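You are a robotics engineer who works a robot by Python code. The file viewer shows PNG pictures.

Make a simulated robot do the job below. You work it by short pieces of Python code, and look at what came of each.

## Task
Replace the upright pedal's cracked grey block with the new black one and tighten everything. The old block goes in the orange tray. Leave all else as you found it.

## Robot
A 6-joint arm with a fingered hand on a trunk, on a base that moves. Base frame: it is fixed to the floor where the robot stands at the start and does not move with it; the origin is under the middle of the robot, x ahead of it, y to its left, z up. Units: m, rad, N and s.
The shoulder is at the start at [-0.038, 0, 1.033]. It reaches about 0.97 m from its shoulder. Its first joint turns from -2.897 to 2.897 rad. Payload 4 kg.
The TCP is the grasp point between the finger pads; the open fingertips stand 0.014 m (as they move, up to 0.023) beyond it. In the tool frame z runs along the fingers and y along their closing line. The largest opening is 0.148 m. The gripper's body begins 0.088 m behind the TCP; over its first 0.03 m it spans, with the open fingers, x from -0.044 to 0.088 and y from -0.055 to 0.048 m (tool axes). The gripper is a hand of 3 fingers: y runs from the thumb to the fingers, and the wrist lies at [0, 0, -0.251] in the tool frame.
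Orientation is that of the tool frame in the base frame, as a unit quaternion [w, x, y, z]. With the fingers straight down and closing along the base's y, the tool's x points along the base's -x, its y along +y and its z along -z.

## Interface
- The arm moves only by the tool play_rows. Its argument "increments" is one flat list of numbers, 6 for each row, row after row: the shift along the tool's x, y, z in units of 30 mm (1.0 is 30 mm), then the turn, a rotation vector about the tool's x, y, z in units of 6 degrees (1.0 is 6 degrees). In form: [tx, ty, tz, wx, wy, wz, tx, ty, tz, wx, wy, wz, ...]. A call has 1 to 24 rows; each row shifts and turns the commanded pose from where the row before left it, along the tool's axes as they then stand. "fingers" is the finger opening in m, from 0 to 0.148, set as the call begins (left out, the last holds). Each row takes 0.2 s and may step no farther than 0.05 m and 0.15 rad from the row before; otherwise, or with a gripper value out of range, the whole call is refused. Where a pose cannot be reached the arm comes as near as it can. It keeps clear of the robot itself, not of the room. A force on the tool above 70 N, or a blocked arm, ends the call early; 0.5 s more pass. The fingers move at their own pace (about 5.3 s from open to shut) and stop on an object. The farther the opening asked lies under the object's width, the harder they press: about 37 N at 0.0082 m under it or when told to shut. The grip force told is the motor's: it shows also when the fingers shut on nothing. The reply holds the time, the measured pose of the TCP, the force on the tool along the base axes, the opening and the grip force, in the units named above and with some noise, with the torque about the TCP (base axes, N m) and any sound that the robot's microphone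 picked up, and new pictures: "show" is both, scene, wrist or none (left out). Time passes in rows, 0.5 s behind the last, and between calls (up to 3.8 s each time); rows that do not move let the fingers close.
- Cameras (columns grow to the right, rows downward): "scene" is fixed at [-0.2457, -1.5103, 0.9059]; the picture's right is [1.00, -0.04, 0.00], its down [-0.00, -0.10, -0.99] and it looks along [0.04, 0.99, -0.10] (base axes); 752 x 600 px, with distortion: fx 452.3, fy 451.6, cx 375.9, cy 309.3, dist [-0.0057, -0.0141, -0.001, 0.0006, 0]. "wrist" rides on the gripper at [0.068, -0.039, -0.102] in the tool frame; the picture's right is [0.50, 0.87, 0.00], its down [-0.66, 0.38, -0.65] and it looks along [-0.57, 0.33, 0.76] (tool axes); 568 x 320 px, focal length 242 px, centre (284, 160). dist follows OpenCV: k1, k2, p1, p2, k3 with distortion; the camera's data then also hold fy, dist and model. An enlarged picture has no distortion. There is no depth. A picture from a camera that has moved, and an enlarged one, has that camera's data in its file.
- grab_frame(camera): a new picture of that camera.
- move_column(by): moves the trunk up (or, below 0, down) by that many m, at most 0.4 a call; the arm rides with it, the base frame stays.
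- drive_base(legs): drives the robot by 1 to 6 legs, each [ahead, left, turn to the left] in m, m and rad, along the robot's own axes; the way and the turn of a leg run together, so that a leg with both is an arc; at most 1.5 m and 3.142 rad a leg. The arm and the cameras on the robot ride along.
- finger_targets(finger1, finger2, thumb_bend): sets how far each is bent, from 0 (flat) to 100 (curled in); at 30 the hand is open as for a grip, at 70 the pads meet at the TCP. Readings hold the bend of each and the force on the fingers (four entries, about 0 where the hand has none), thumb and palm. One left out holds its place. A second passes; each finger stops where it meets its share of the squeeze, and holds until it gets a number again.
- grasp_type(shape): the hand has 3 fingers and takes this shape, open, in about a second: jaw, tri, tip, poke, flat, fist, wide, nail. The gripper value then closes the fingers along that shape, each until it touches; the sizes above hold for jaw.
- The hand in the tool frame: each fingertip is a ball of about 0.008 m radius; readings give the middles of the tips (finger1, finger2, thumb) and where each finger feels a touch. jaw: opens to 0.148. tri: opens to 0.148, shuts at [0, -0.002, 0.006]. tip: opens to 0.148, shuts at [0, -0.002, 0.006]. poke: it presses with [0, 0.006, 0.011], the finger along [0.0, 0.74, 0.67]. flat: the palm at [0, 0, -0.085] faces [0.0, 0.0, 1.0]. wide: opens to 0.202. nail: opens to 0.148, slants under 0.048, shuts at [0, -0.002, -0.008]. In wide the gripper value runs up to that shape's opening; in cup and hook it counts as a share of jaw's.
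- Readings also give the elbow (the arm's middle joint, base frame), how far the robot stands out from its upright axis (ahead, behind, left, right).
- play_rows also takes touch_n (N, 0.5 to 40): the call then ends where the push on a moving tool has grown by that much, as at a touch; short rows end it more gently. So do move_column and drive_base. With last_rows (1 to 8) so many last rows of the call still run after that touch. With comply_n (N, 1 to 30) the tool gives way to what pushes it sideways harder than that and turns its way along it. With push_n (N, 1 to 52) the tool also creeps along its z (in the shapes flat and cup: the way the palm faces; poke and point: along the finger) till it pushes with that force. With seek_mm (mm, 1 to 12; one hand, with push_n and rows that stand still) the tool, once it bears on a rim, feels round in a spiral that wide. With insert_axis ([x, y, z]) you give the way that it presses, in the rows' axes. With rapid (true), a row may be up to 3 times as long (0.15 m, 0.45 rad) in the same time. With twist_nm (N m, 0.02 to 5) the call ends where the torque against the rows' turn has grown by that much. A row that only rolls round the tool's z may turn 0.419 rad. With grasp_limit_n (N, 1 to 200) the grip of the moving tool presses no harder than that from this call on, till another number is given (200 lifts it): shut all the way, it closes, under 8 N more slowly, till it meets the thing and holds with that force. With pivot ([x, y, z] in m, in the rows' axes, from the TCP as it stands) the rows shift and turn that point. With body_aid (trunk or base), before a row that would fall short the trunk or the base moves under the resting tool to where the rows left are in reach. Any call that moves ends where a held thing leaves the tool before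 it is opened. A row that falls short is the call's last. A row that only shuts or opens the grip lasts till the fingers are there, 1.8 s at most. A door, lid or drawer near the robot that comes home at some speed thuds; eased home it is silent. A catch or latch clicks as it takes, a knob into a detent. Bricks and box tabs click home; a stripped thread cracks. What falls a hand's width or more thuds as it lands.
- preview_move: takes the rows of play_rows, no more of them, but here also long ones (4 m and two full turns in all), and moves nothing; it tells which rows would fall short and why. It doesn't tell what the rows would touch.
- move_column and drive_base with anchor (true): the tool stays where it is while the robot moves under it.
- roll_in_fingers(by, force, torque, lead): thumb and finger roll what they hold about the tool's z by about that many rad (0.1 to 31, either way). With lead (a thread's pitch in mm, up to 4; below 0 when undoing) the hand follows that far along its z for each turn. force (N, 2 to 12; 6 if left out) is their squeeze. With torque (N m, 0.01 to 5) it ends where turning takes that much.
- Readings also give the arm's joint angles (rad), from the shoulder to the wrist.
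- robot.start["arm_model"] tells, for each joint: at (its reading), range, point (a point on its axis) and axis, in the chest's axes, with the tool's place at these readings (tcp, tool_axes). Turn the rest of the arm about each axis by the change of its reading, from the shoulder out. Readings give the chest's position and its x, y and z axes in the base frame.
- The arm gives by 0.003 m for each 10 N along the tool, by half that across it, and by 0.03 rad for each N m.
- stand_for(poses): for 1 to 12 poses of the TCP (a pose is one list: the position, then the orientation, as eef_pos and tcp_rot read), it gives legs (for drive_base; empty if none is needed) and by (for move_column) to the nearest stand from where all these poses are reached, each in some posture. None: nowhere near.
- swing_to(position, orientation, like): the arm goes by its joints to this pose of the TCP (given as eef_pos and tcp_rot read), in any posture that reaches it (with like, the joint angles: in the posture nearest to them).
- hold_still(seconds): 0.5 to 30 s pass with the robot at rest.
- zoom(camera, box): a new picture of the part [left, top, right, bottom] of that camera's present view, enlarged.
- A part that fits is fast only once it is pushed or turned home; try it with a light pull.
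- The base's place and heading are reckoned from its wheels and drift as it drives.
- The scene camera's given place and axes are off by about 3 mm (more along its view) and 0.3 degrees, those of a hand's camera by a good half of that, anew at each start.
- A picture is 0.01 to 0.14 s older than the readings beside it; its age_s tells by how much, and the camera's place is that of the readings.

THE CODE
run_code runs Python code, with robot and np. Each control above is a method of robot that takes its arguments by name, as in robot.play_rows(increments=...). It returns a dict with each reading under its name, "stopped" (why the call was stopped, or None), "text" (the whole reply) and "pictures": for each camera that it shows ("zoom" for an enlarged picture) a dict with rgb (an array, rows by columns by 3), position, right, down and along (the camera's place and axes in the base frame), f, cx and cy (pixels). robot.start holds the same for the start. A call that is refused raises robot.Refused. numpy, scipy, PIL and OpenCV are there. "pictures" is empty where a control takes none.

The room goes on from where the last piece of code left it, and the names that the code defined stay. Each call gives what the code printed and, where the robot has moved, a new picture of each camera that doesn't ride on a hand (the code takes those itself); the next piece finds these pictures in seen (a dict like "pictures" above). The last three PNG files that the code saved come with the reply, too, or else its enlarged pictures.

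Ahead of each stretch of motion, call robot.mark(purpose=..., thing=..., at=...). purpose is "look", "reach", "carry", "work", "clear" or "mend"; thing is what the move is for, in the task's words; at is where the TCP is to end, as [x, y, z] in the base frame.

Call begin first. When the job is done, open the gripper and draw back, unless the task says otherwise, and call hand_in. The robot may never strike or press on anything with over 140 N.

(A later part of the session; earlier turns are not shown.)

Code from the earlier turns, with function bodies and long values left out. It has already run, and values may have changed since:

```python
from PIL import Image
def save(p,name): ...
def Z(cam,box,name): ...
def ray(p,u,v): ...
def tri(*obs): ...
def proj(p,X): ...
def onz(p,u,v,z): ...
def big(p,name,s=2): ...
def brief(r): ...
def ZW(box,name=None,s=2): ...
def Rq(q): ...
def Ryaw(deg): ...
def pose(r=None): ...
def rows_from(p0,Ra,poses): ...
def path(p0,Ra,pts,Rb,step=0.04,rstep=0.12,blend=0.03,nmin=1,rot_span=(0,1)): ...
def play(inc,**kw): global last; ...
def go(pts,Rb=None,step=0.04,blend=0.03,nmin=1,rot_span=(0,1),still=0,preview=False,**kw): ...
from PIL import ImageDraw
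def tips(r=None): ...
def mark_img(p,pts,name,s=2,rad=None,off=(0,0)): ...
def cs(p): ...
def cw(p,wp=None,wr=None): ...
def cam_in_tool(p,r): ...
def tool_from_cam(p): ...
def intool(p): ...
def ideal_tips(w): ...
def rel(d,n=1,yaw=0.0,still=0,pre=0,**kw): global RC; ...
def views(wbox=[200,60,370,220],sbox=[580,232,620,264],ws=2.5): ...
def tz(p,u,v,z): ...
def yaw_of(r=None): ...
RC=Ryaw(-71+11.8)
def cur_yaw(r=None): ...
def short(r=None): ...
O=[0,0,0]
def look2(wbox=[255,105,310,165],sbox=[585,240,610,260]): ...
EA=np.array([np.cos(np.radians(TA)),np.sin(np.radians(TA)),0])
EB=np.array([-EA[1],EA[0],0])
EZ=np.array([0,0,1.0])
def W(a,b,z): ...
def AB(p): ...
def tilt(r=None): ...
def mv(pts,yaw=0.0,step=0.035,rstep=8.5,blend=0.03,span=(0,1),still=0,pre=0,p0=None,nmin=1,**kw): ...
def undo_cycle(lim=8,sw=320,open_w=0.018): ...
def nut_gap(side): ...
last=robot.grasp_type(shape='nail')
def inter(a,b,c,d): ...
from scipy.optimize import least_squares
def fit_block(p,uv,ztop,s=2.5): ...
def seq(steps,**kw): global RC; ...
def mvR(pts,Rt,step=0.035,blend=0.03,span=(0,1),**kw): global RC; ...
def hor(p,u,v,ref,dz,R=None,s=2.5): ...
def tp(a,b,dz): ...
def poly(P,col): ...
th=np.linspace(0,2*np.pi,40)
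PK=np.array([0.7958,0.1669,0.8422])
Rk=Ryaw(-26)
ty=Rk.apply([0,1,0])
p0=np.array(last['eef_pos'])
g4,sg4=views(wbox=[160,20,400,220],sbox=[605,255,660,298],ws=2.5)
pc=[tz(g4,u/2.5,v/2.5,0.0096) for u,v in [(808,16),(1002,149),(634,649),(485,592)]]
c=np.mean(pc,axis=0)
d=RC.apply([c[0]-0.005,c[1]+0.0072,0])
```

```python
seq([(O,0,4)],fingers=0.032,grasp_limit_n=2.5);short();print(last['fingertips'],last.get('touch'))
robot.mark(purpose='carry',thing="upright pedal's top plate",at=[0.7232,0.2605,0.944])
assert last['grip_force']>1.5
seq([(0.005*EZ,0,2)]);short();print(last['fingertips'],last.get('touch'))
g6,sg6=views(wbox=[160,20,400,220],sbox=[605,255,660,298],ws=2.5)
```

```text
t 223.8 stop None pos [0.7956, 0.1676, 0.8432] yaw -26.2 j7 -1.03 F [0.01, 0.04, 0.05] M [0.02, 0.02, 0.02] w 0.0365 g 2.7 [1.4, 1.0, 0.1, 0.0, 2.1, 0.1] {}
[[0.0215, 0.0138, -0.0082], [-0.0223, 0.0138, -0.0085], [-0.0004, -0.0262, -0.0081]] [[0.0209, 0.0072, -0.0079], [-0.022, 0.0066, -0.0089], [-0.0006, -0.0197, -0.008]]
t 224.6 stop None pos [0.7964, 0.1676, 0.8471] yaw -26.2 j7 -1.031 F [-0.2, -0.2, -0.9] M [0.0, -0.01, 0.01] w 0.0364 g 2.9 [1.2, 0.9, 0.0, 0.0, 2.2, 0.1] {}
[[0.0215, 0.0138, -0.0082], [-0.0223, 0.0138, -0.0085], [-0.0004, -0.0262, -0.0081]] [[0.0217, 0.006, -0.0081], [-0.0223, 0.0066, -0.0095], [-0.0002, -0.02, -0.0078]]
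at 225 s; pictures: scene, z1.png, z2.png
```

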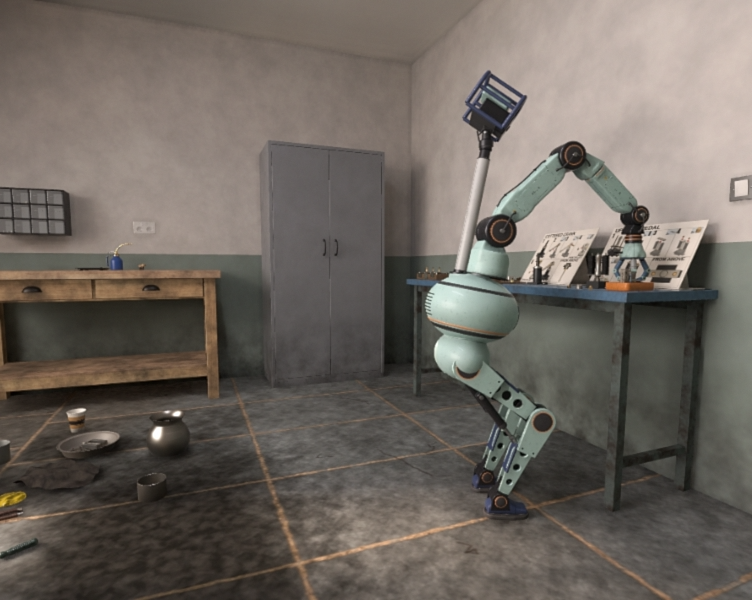

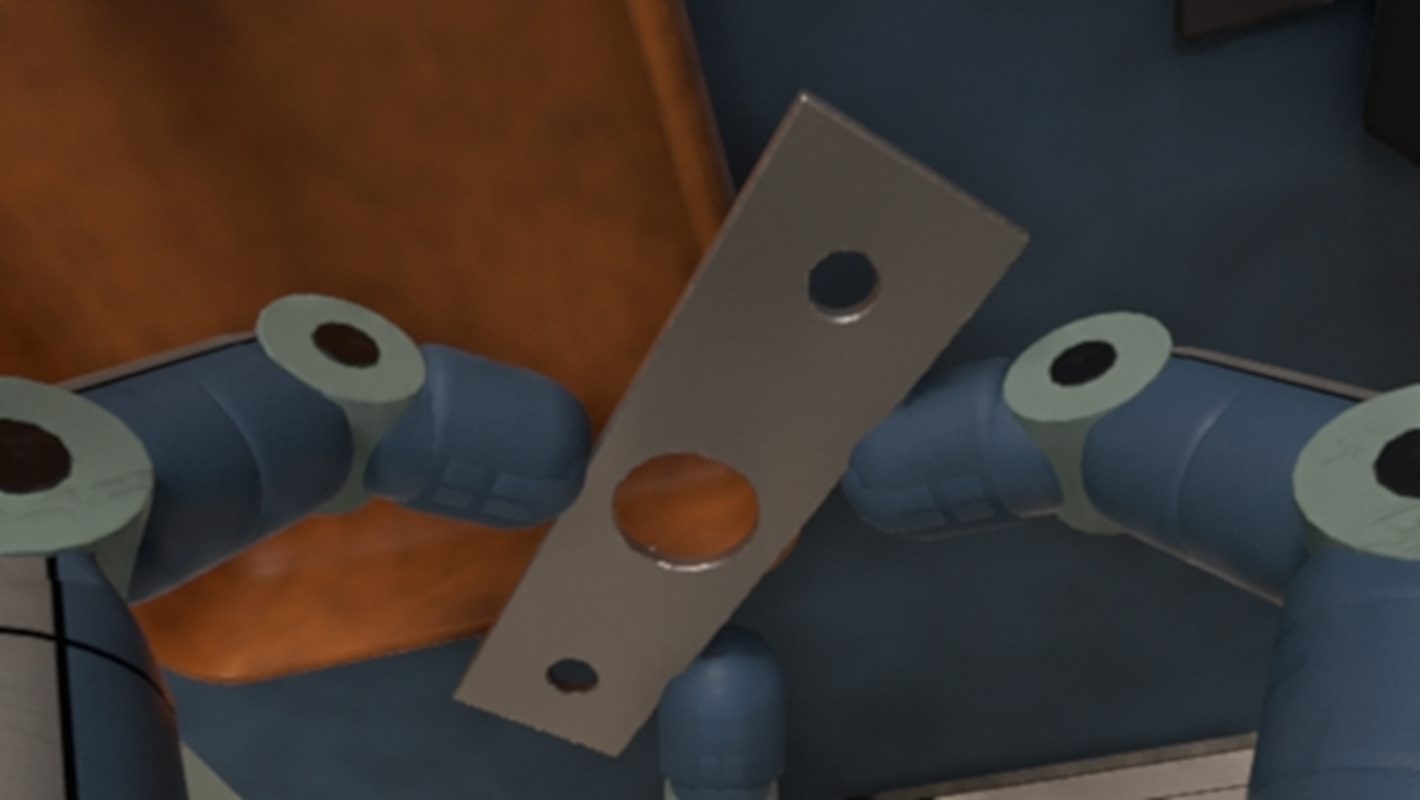

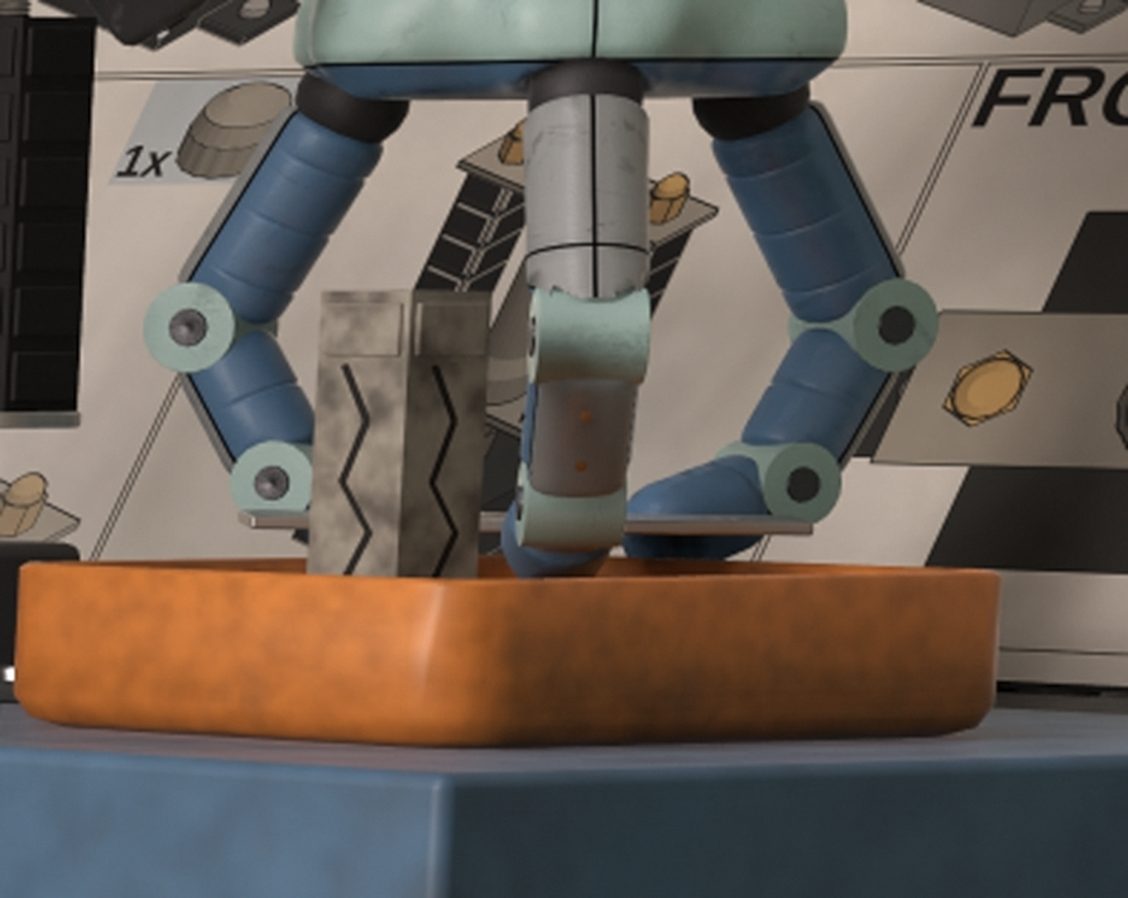

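```python
T=np.array([0.7228,0.2605,0.963])+0.001*EB
p0=np.array(last['eef_pos'])
mv([p0+0.135*EZ,T+0.022*EZ,T],yaw=-44.7,step=0.025,span=(0.4,0.9),blend=0.025);short();print(tilt())
m1,sm1=views(wbox=[190,50,370,210],sbox=[580,236,620,262],ws=2.5)
```

```text
t 227.5 stop None pos [0.7231, 0.2618, 0.9616] yaw -70.9 j7 -0.002 F [0.7, 0.0, -0.3] M [0.0, 0.0, -0.01] w 0.0352 g 2.2 [1.4, 1.8, 0.1, 0.0, 3.2, 0.0] {}
[ 0.0044 -0.0007]
at 228 s; pictures: scene, z1.png, z2.png
```

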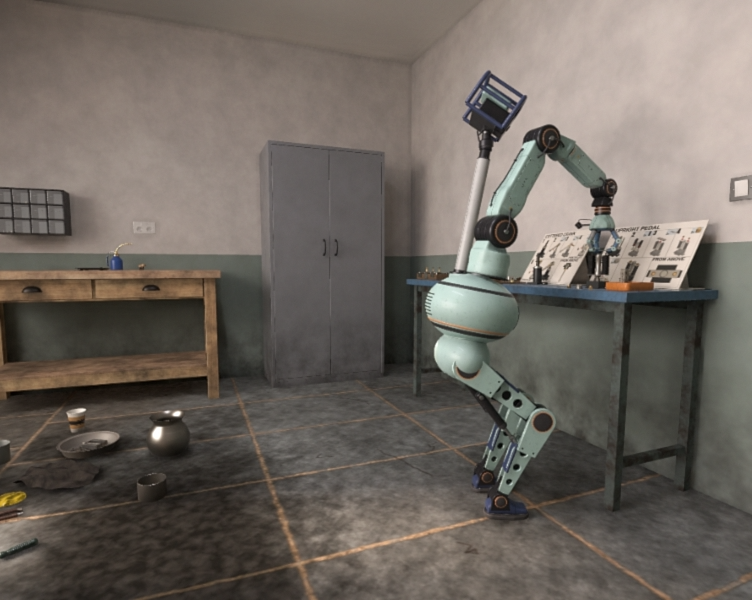

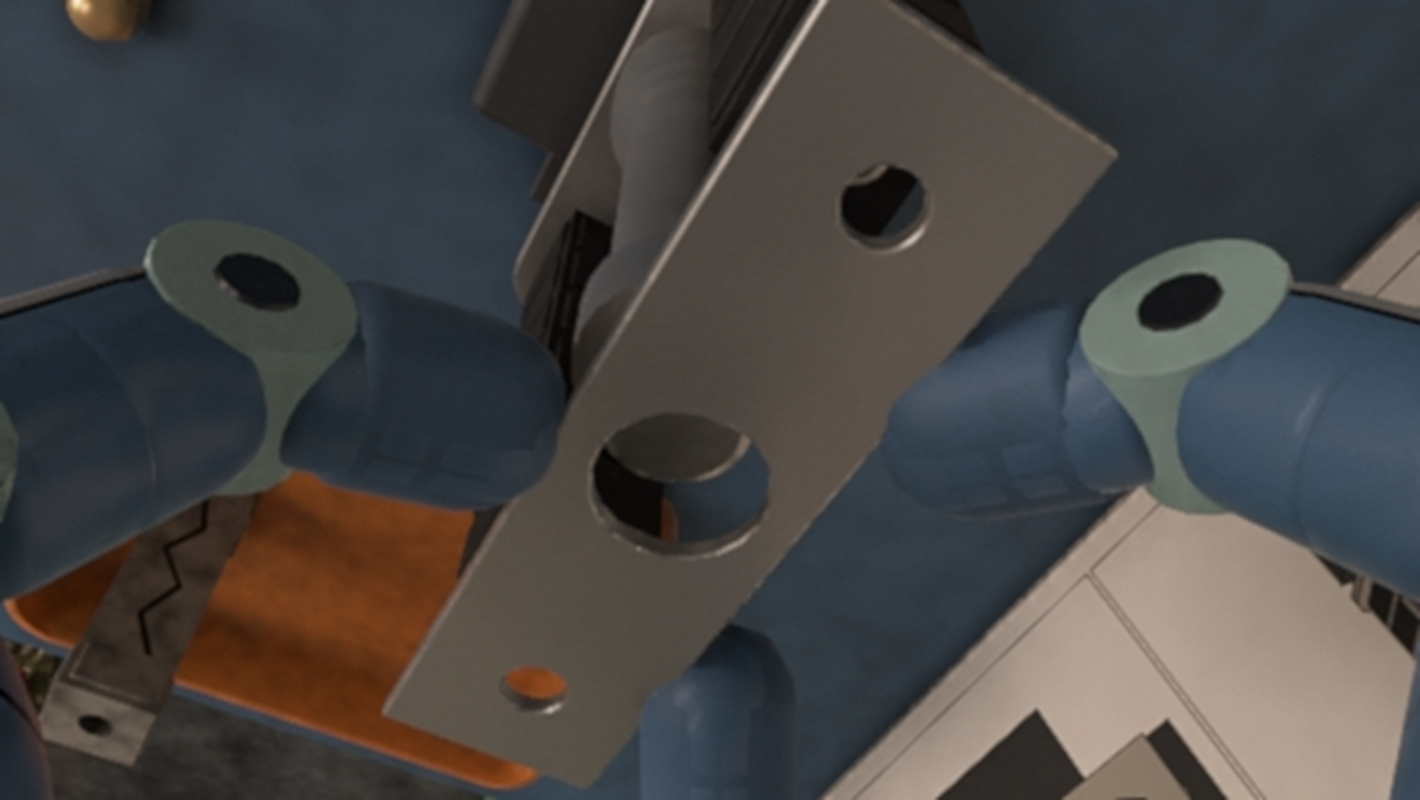

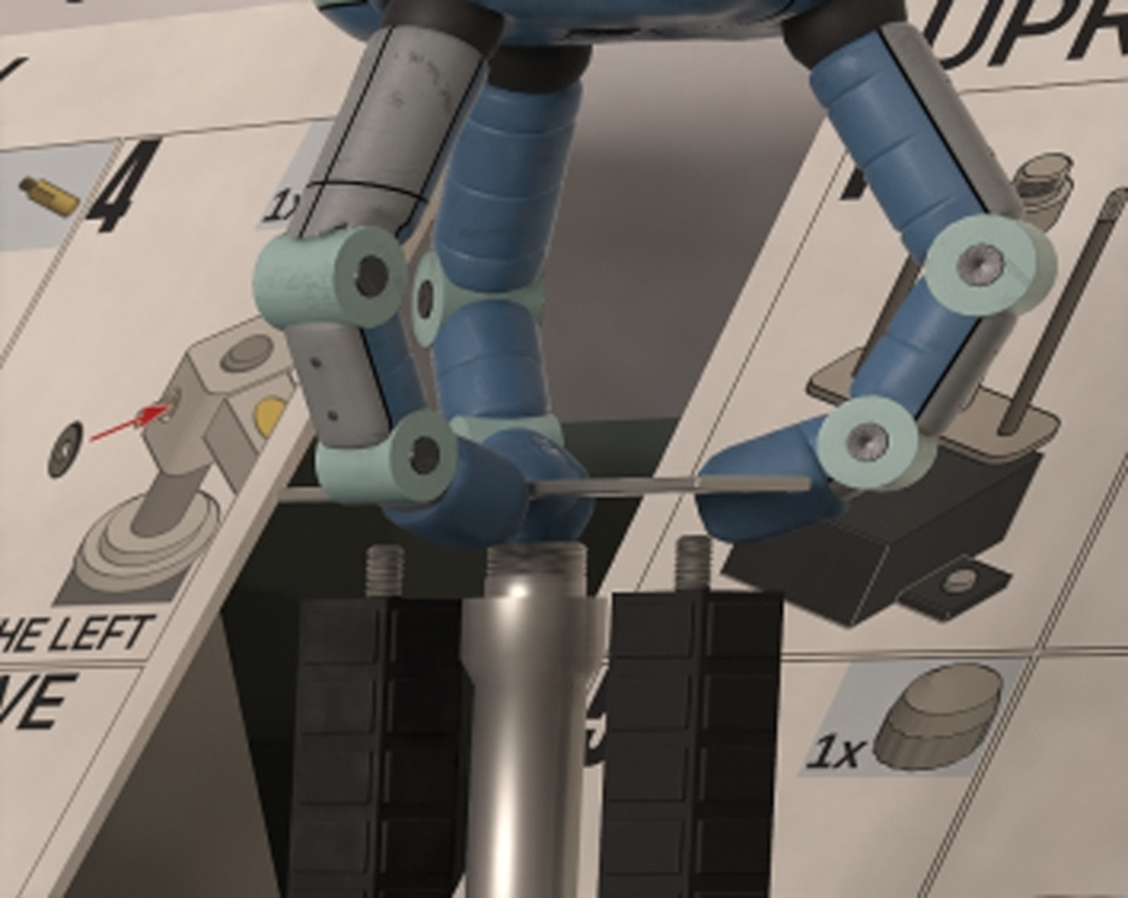

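```python
m2=ZW([245,70,335,175])
def show_gamma(p,name,s=3,g=0.7):
    im=Image.fromarray(np.clip((np.asarray(p['rgb'])/255.)**g*255,0,255).astype(np.uint8));im=im.resize((im.width*s,im.height*s),Image.LANCZOS);im.save(name);return im
holes=[tz(m1,u/2.5,v/2.5,-0.0103) for u,v in [(884,207),(680,486),(535,690)]];print(holes)
pcs=[tz(m1,u/2.5,v/2.5,-0.0103) for u,v in [(1116,154),(588,789),(383,712)]];print(pcs,(pcs[0]+pcs[2])/2)
def circ(p,uv,z,r,s=2.5):
    P=np.array([tz(p,u/s,v/s,z)[:2] for u,v in uv]);o=least_squares(lambda c:np.linalg.norm(P-c,axis=1)-r,P.mean(0)+[r*.6,-r*.3],x_scale=.001);return o.x,np.round(o.fun*1e3,2)
print(circ(m1,[(612,448),(640,472),(677,481),(715,472),(738,450)],0.0009,0.007))
im=show_gamma(m2,'z1.png');dr=ImageDraw.Draw(im);cam=cw(intool(m2))
c=(pcs[0]+pcs[2])/2
poly([[c[0]+0.0069*np.cos(t),c[1]+0.0069*np.sin(t),0.0009] for t in th],(255,0,0))
poly([[holes[0][0]+0.00185*np.cos(t),holes[0][1]+0.00185*np.sin(t),0.0001] for t in th],(255,0,0))
poly([[c[0]+0.0084*np.cos(t),c[1]+0.0084*np.sin(t),-0.0103] for t in th],(0,255,0))
im.save('z1.png')
```

```text
[array([ 0.0376, -0.0062, -0.0103]), array([ 0.0045, -0.0068, -0.0103]), array([-0.0288, -0.0071, -0.0103])]
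[array([ 0.0503,  0.007 , -0.0103]), array([-0.0418,  0.0056, -0.0103]), array([-0.0408, -0.0205, -0.0103])] [ 0.0048 -0.0068 -0.0103]
(array([ 0.0031, -0.0071]), array([ 0.16, -0.07, -0.07,  0.03,  0.1 ]))
at 228 s; pictures: z1.png
```

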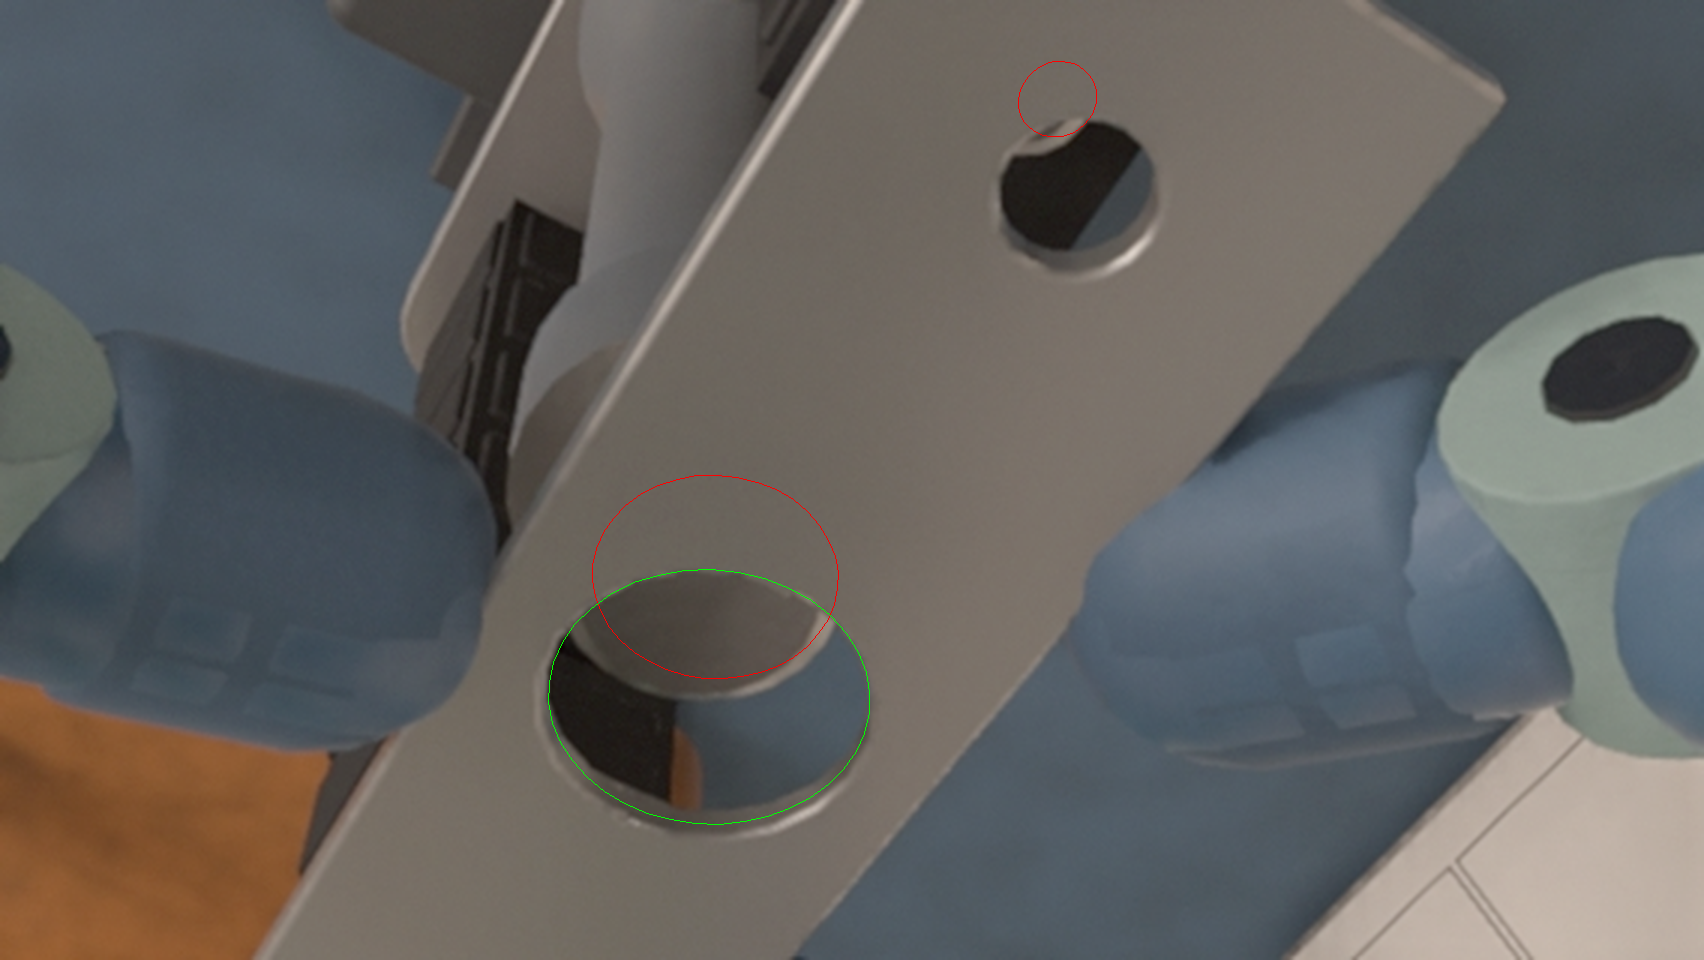

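```python
d=RC.apply([-0.0013,-0.0002,0])
seq([(d-0.0062*EZ,0.75,2)],touch_n=1.2);short()
m3,sm3=views(wbox=[225,70,345,210],sbox=[580,236,620,262],ws=3)
```

```text
t 228.4 stop None pos [0.7239, 0.2617, 0.9556] yaw -70.4 j7 -0.014 F [0.6, -0.4, -0.7] M [-0.01, 0.02, 0.01] w 0.0357 g 2.7 [1.4, 1.5, 0.0, 0.0, 2.9, 0.1] {}
at 228 s; pictures: scene, z1.png, z2.png
```

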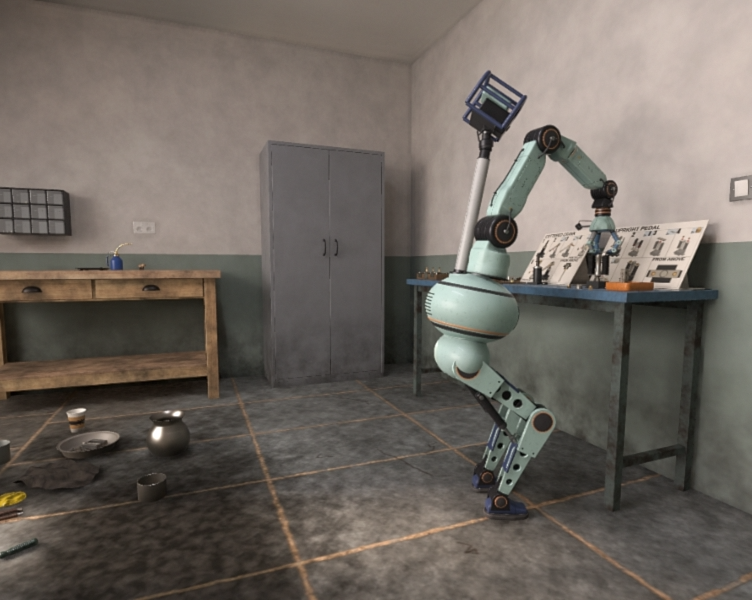

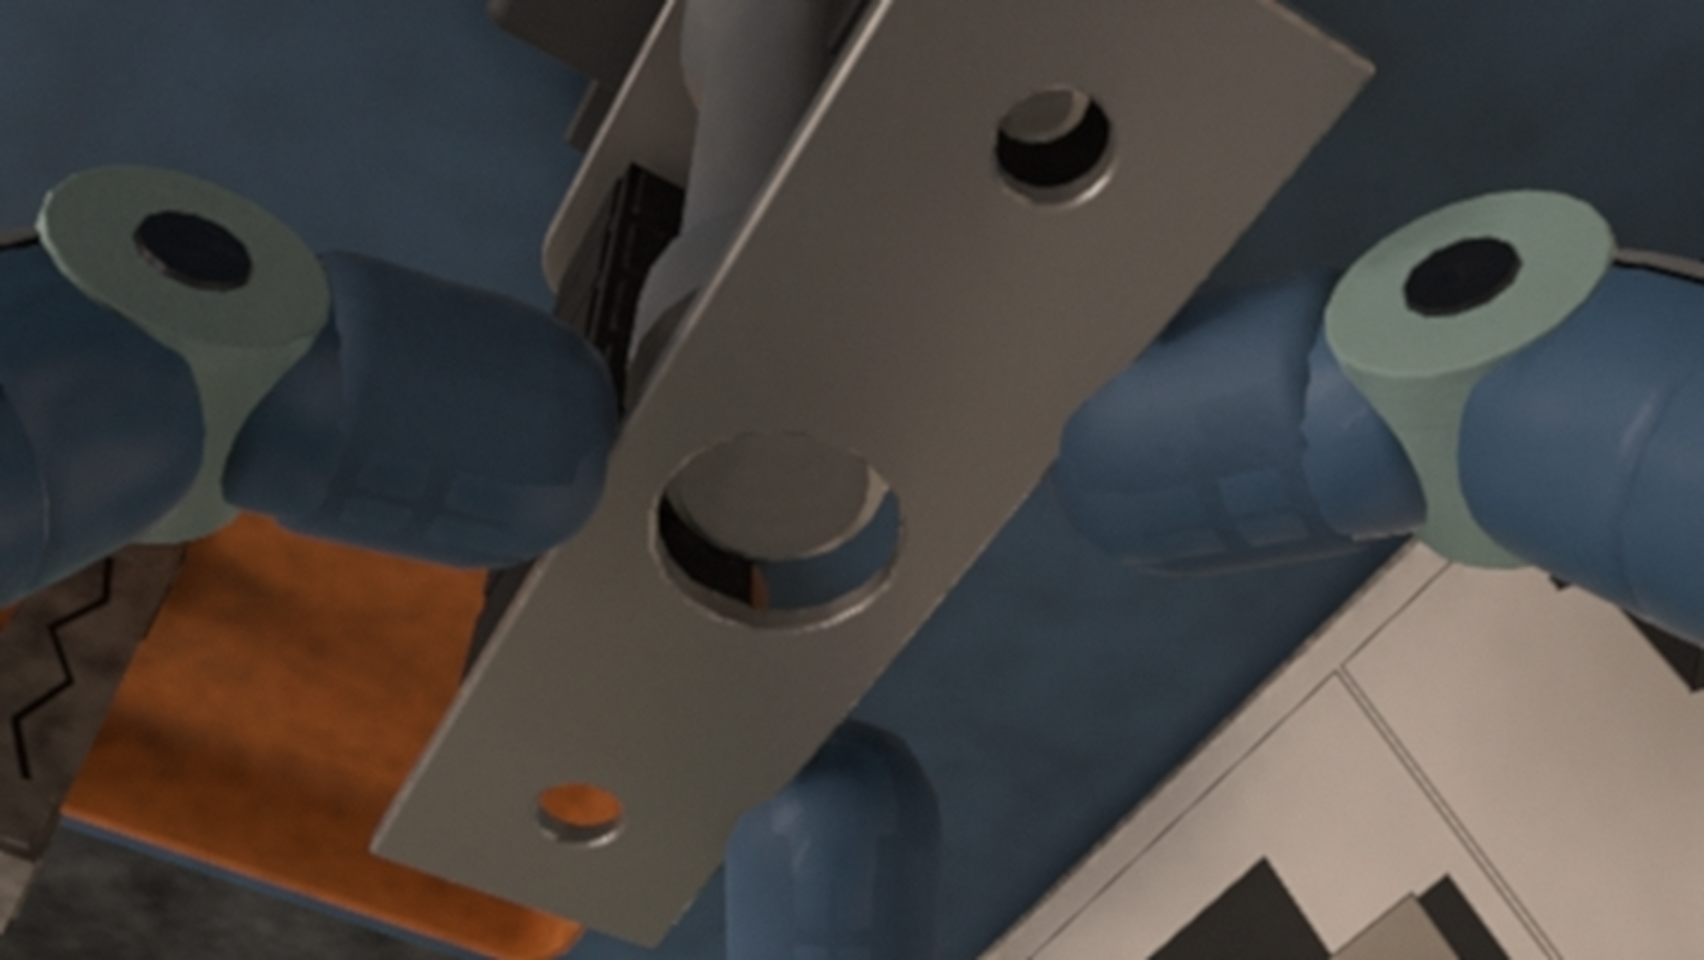

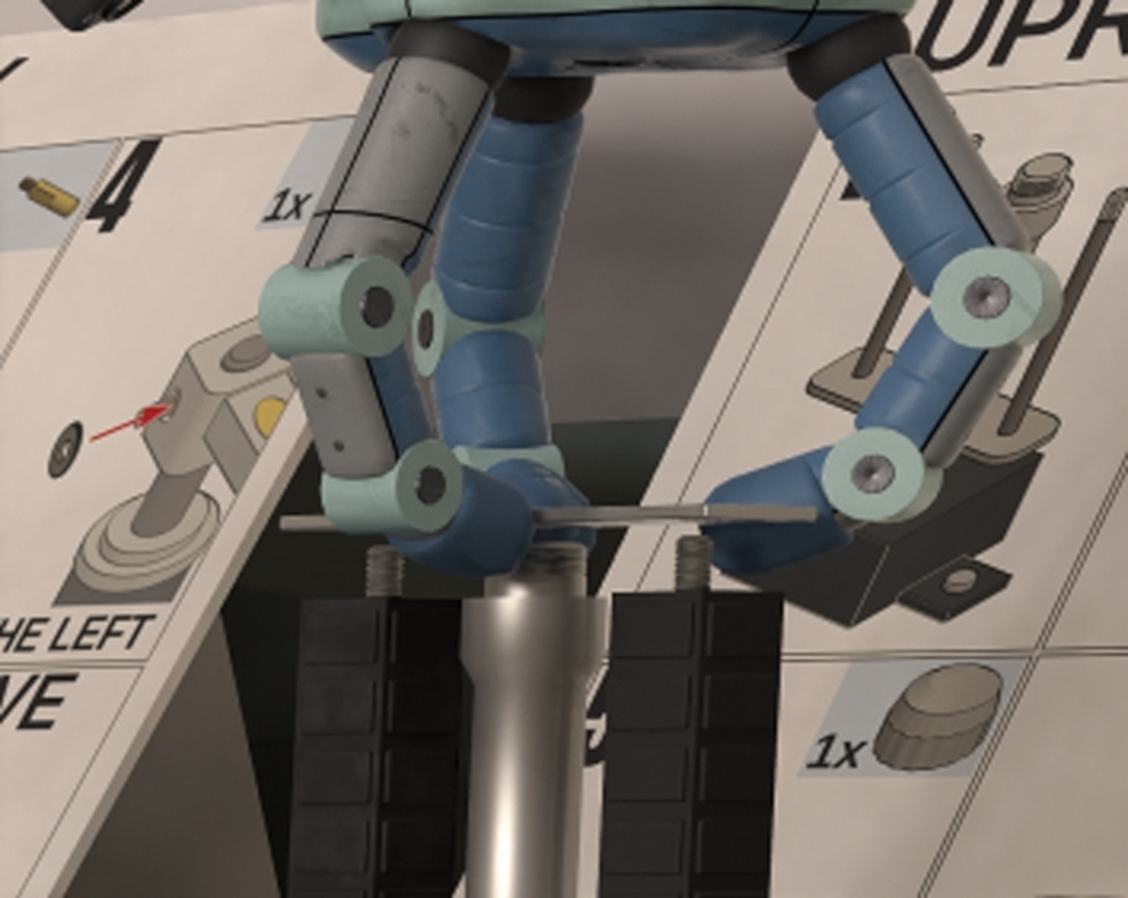

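```python
hB,hC=tz(m3,1055/3,147/3,-0.0103),tz(m3,777/3,530/3,-0.0103)
rB=tz(m3,1039/3,108/3,-0.0051);sC,res=circ(m3,[(675,500),(705,540),(770,558),(835,538),(868,485)],-0.0043,0.0069,s=3)
print(hB,rB,hC,sC,res)
e=((rB[:2]-hB[:2])+2*(sC-hC[:2]))/3;print(e)
assert np.linalg.norm(e)<0.0012
d=RC.apply([e[0],e[1],0])
seq([(d-0.0015*EZ,0,1),(-0.0045*EZ,0,3),(-0.0063*EZ,0,4)],touch_n=1.2);short();print(last['fingertips'],last.get('touch'))
m4,sm4=views(wbox=[225,70,345,210],sbox=[580,236,620,262],ws=3)
```

```text
[ 0.0376 -0.0062 -0.0103] [ 0.0374 -0.0067 -0.0051] [ 0.0044 -0.0068 -0.0103] [ 0.0036 -0.0072] [ 0.16  0.17 -0.11 -0.06  0.31]
[-0.0006 -0.0004]
t 230.4 stop None pos [0.722, 0.2614, 0.944] yaw -70.4 j7 -0.014 F [-0.3, -0.5, 0.0] M [-0.02, 0.0, 0.0] w 0.0359 g 2.0 [1.3, 1.4, 0.0, 0.0, 2.7, 0.0] {}
[[0.0215, 0.0138, -0.0082], [-0.0217, 0.0124, -0.0068], [0.0002, -0.026, -0.0089]] [[0.0217, 0.0073, -0.0086], [-0.0213, 0.006, -0.0087], [-0.0002, -0.0193, -0.008]]
at 230 s; pictures: scene, z1.png, z2.png
```

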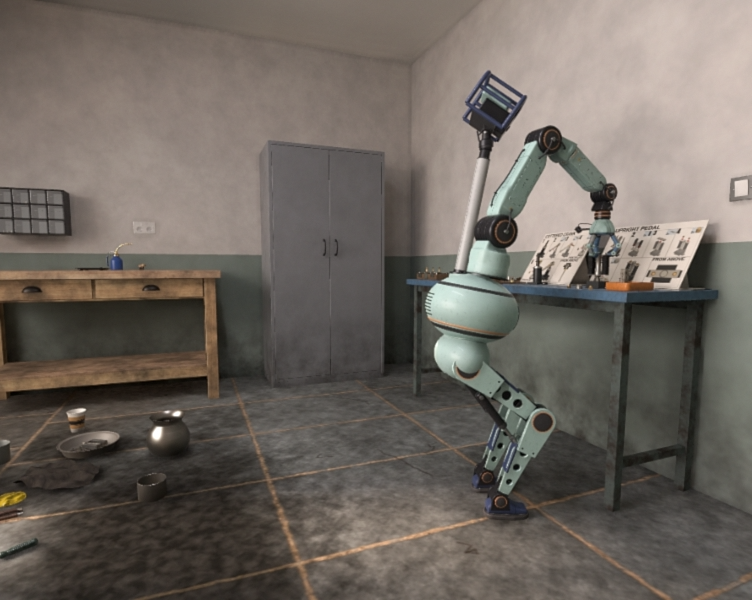

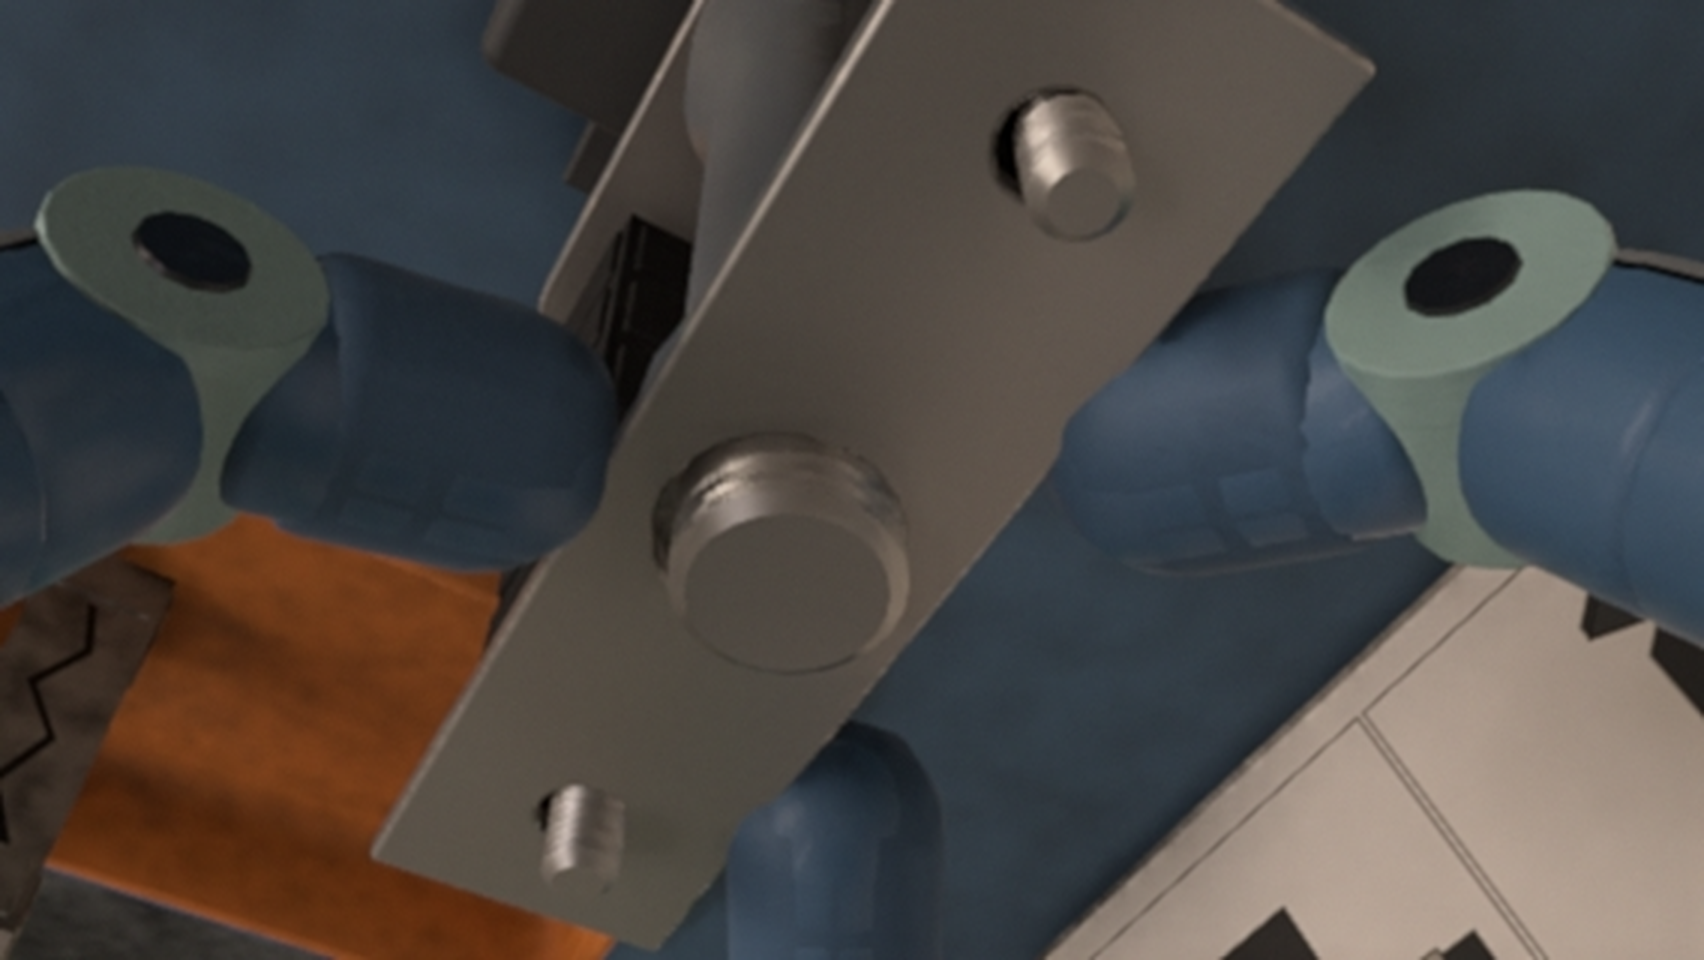

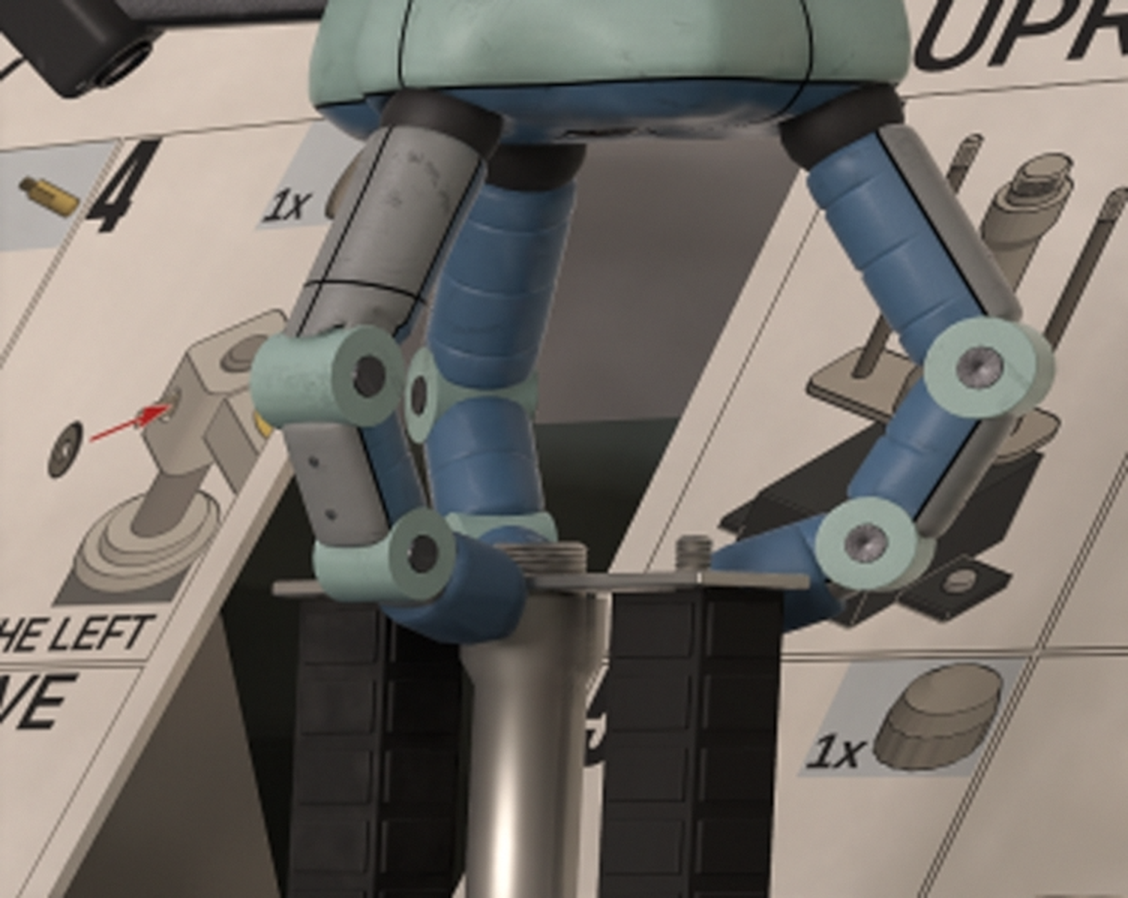

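```python
seq([(0.0005*EA-0.001*EZ,0,1)],touch_n=1.5);short()
robot.mark(purpose='clear',thing="upright pedal's top plate",at=list(np.array(last['eef_pos'])+0.05*EZ))
last=robot.grasp_type(shape='tip');short()
m5=ZW([225,70,345,210],'z3.png',2)
NG=np.array([0.6419,0.1809,0.8365])
robot.mark(purpose='reach',thing="nut for the new block's rod",at=list(NG))
p0=np.array(last['eef_pos'])
mv([p0+0.06*EZ,NG+0.16*EZ,NG+0.019*EZ],yaw=-0.6,fingers=0.020,step=0.03,nmin=17);short();print(tilt())
n1,sn1=views(wbox=[225,70,340,180],sbox=[575,262,615,298],ws=2)
```

```text
t 230.9 stop None pos [0.722, 0.2611, 0.9435] yaw -70.4 j7 -0.014 F [0.0, 0.4, 0.7] M [0.0, -0.02, 0.0] w 0.0362 g 2.0 [1.1, 1.4, 0.0, 0.1, 3.0, 0.0] {}
t 231.8 stop None pos [0.7221, 0.261, 0.9434] yaw -70.4 j7 -0.014 F [-0.4, -0.2, 0.1] M [-0.01, 0.01, -0.02] w 0.1426 g 0.1 [0.0, 0.1, 0.0, 0.1, 0.1, 0.0] {}
t 235.7 stop None pos [0.6434, 0.1814, 0.856] yaw -70.9 j7 -0.161 F [0.2, -1.8, -0.1] M [-0.01, -0.01, 0.0] w 0.0204 g 0.0 [0.0, 0.0, 0.0, 0.0, 0.0, 0.0] {}
[0.0028 0.0005]
at 236 s; pictures: scene, z3.png, z1.png, z2.png
```

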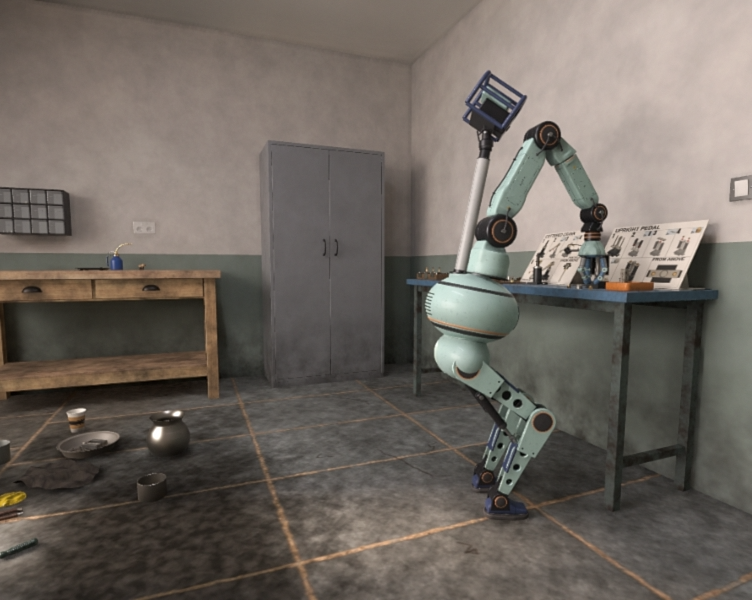

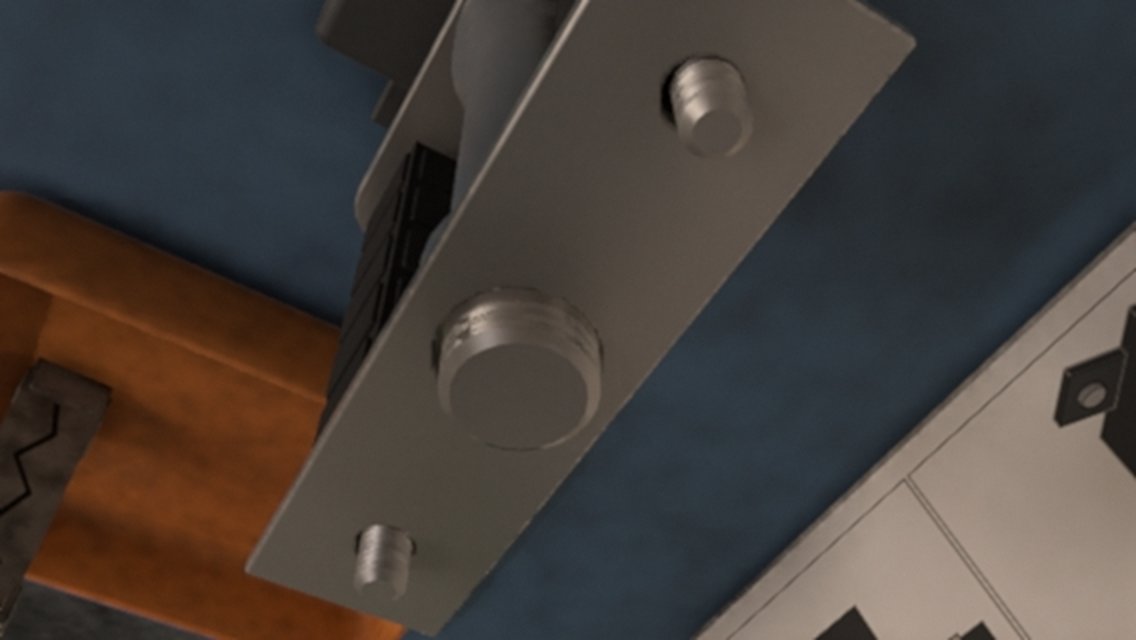

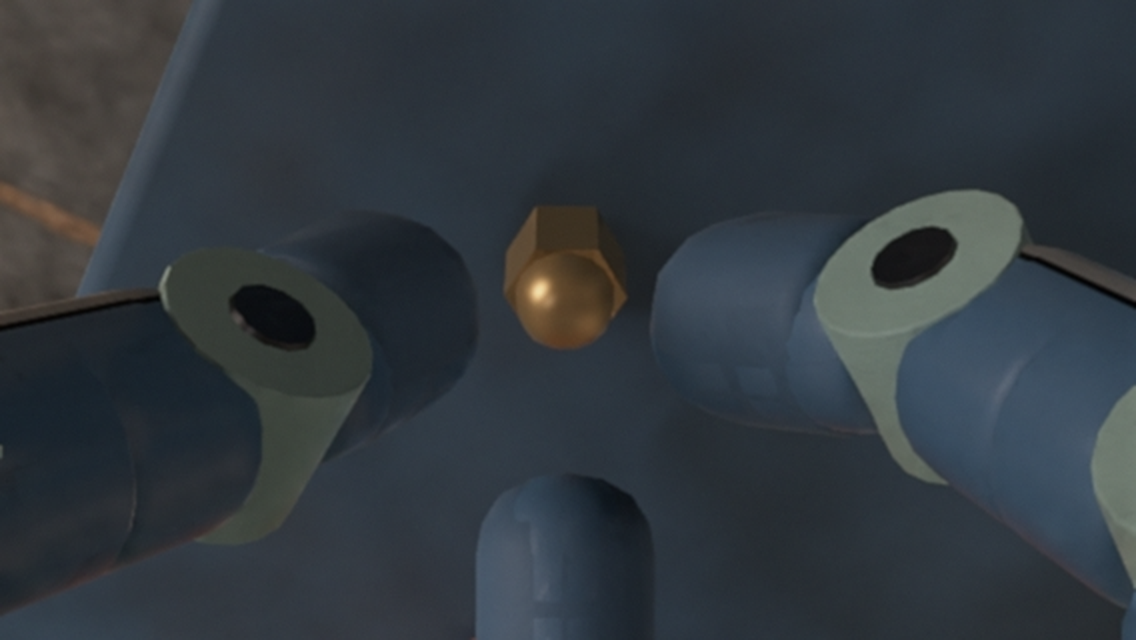

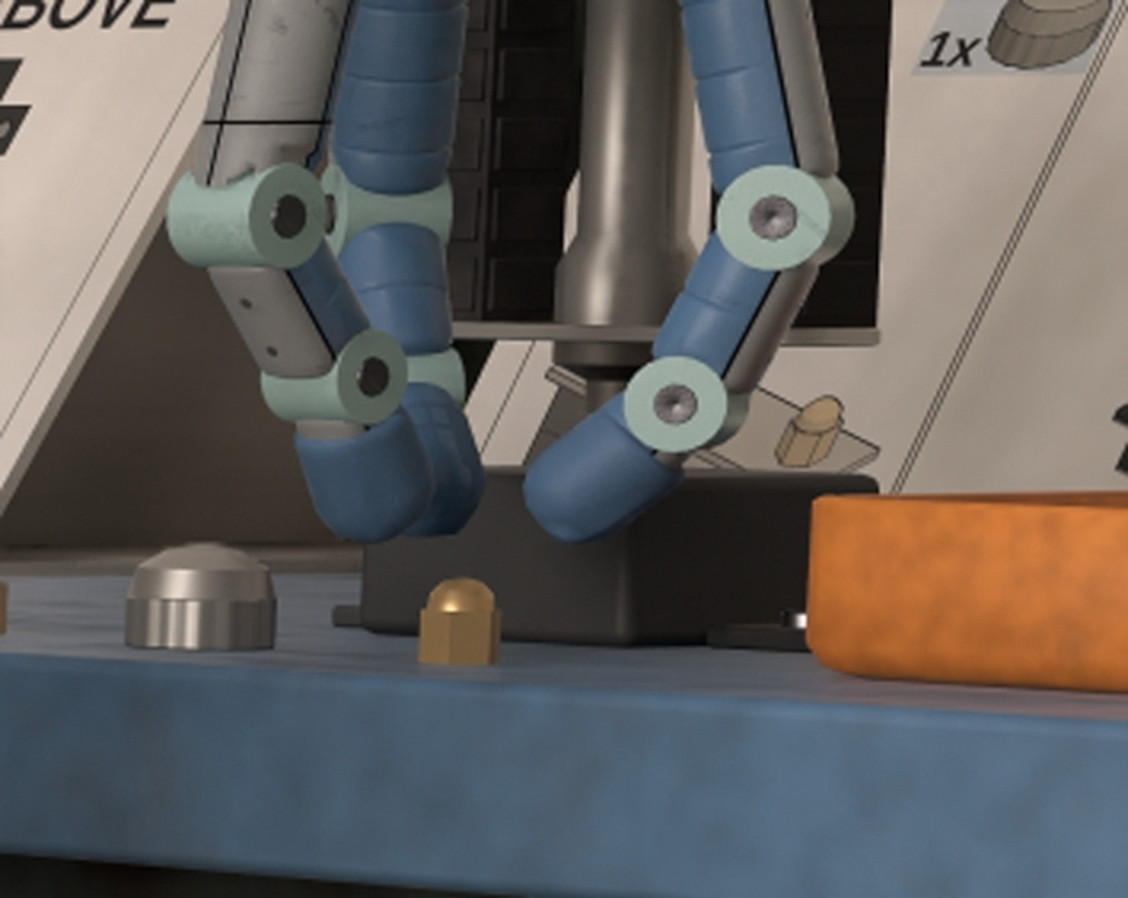

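```python
t=tz(n1,565/2,296/2,0.0266);d=RC.apply([t[0],t[1],0]);print(t,d)
seq([(d-0.008*EZ,0,1),(-0.012*EZ,0,3)],touch_n=3);short()
n2=ZW([255,105,310,165],'z3.png',2)
seq([(O,0,2)],fingers=0.0,grasp_limit_n=6);short();print(last['fingertips'],last.get('touch'))
n3,sn3=look2(sbox=[575,262,615,298])
```

```text
[-0.0008  0.0003  0.0266] [ 0.0006 -0.0007  0.    ]
t 237.0 stop None pos [0.6427, 0.1813, 0.835] yaw -70.9 j7 -0.159 F [0.4, -0.1, -0.1] M [-0.04, -0.04, -0.02] w 0.0204 g 0.0 [0.0, 0.1, 0.1, 0.0, 0.0, 0.0] {}
t 238.3 stop None pos [0.6427, 0.1813, 0.8353] yaw -70.9 j7 -0.159 F [-0.07, -0.29, 0.3] M [0.01, -0.03, -0.01] w 0.0074 g 6.6 [5.0, 5.1, 0.0, 0.1, 4.9, 0.0] {}
[[0.0102, 0.0061, 0.0053], [-0.0096, 0.0053, 0.0058], [0.0003, -0.011, 0.0062]] [[0.005, 0.0023, 0.0067], [-0.0049, 0.0025, 0.0068], [0.0002, -0.0045, 0.0063]]
at 238 s; pictures: scene, z3.png, z1.png, z2.png
```

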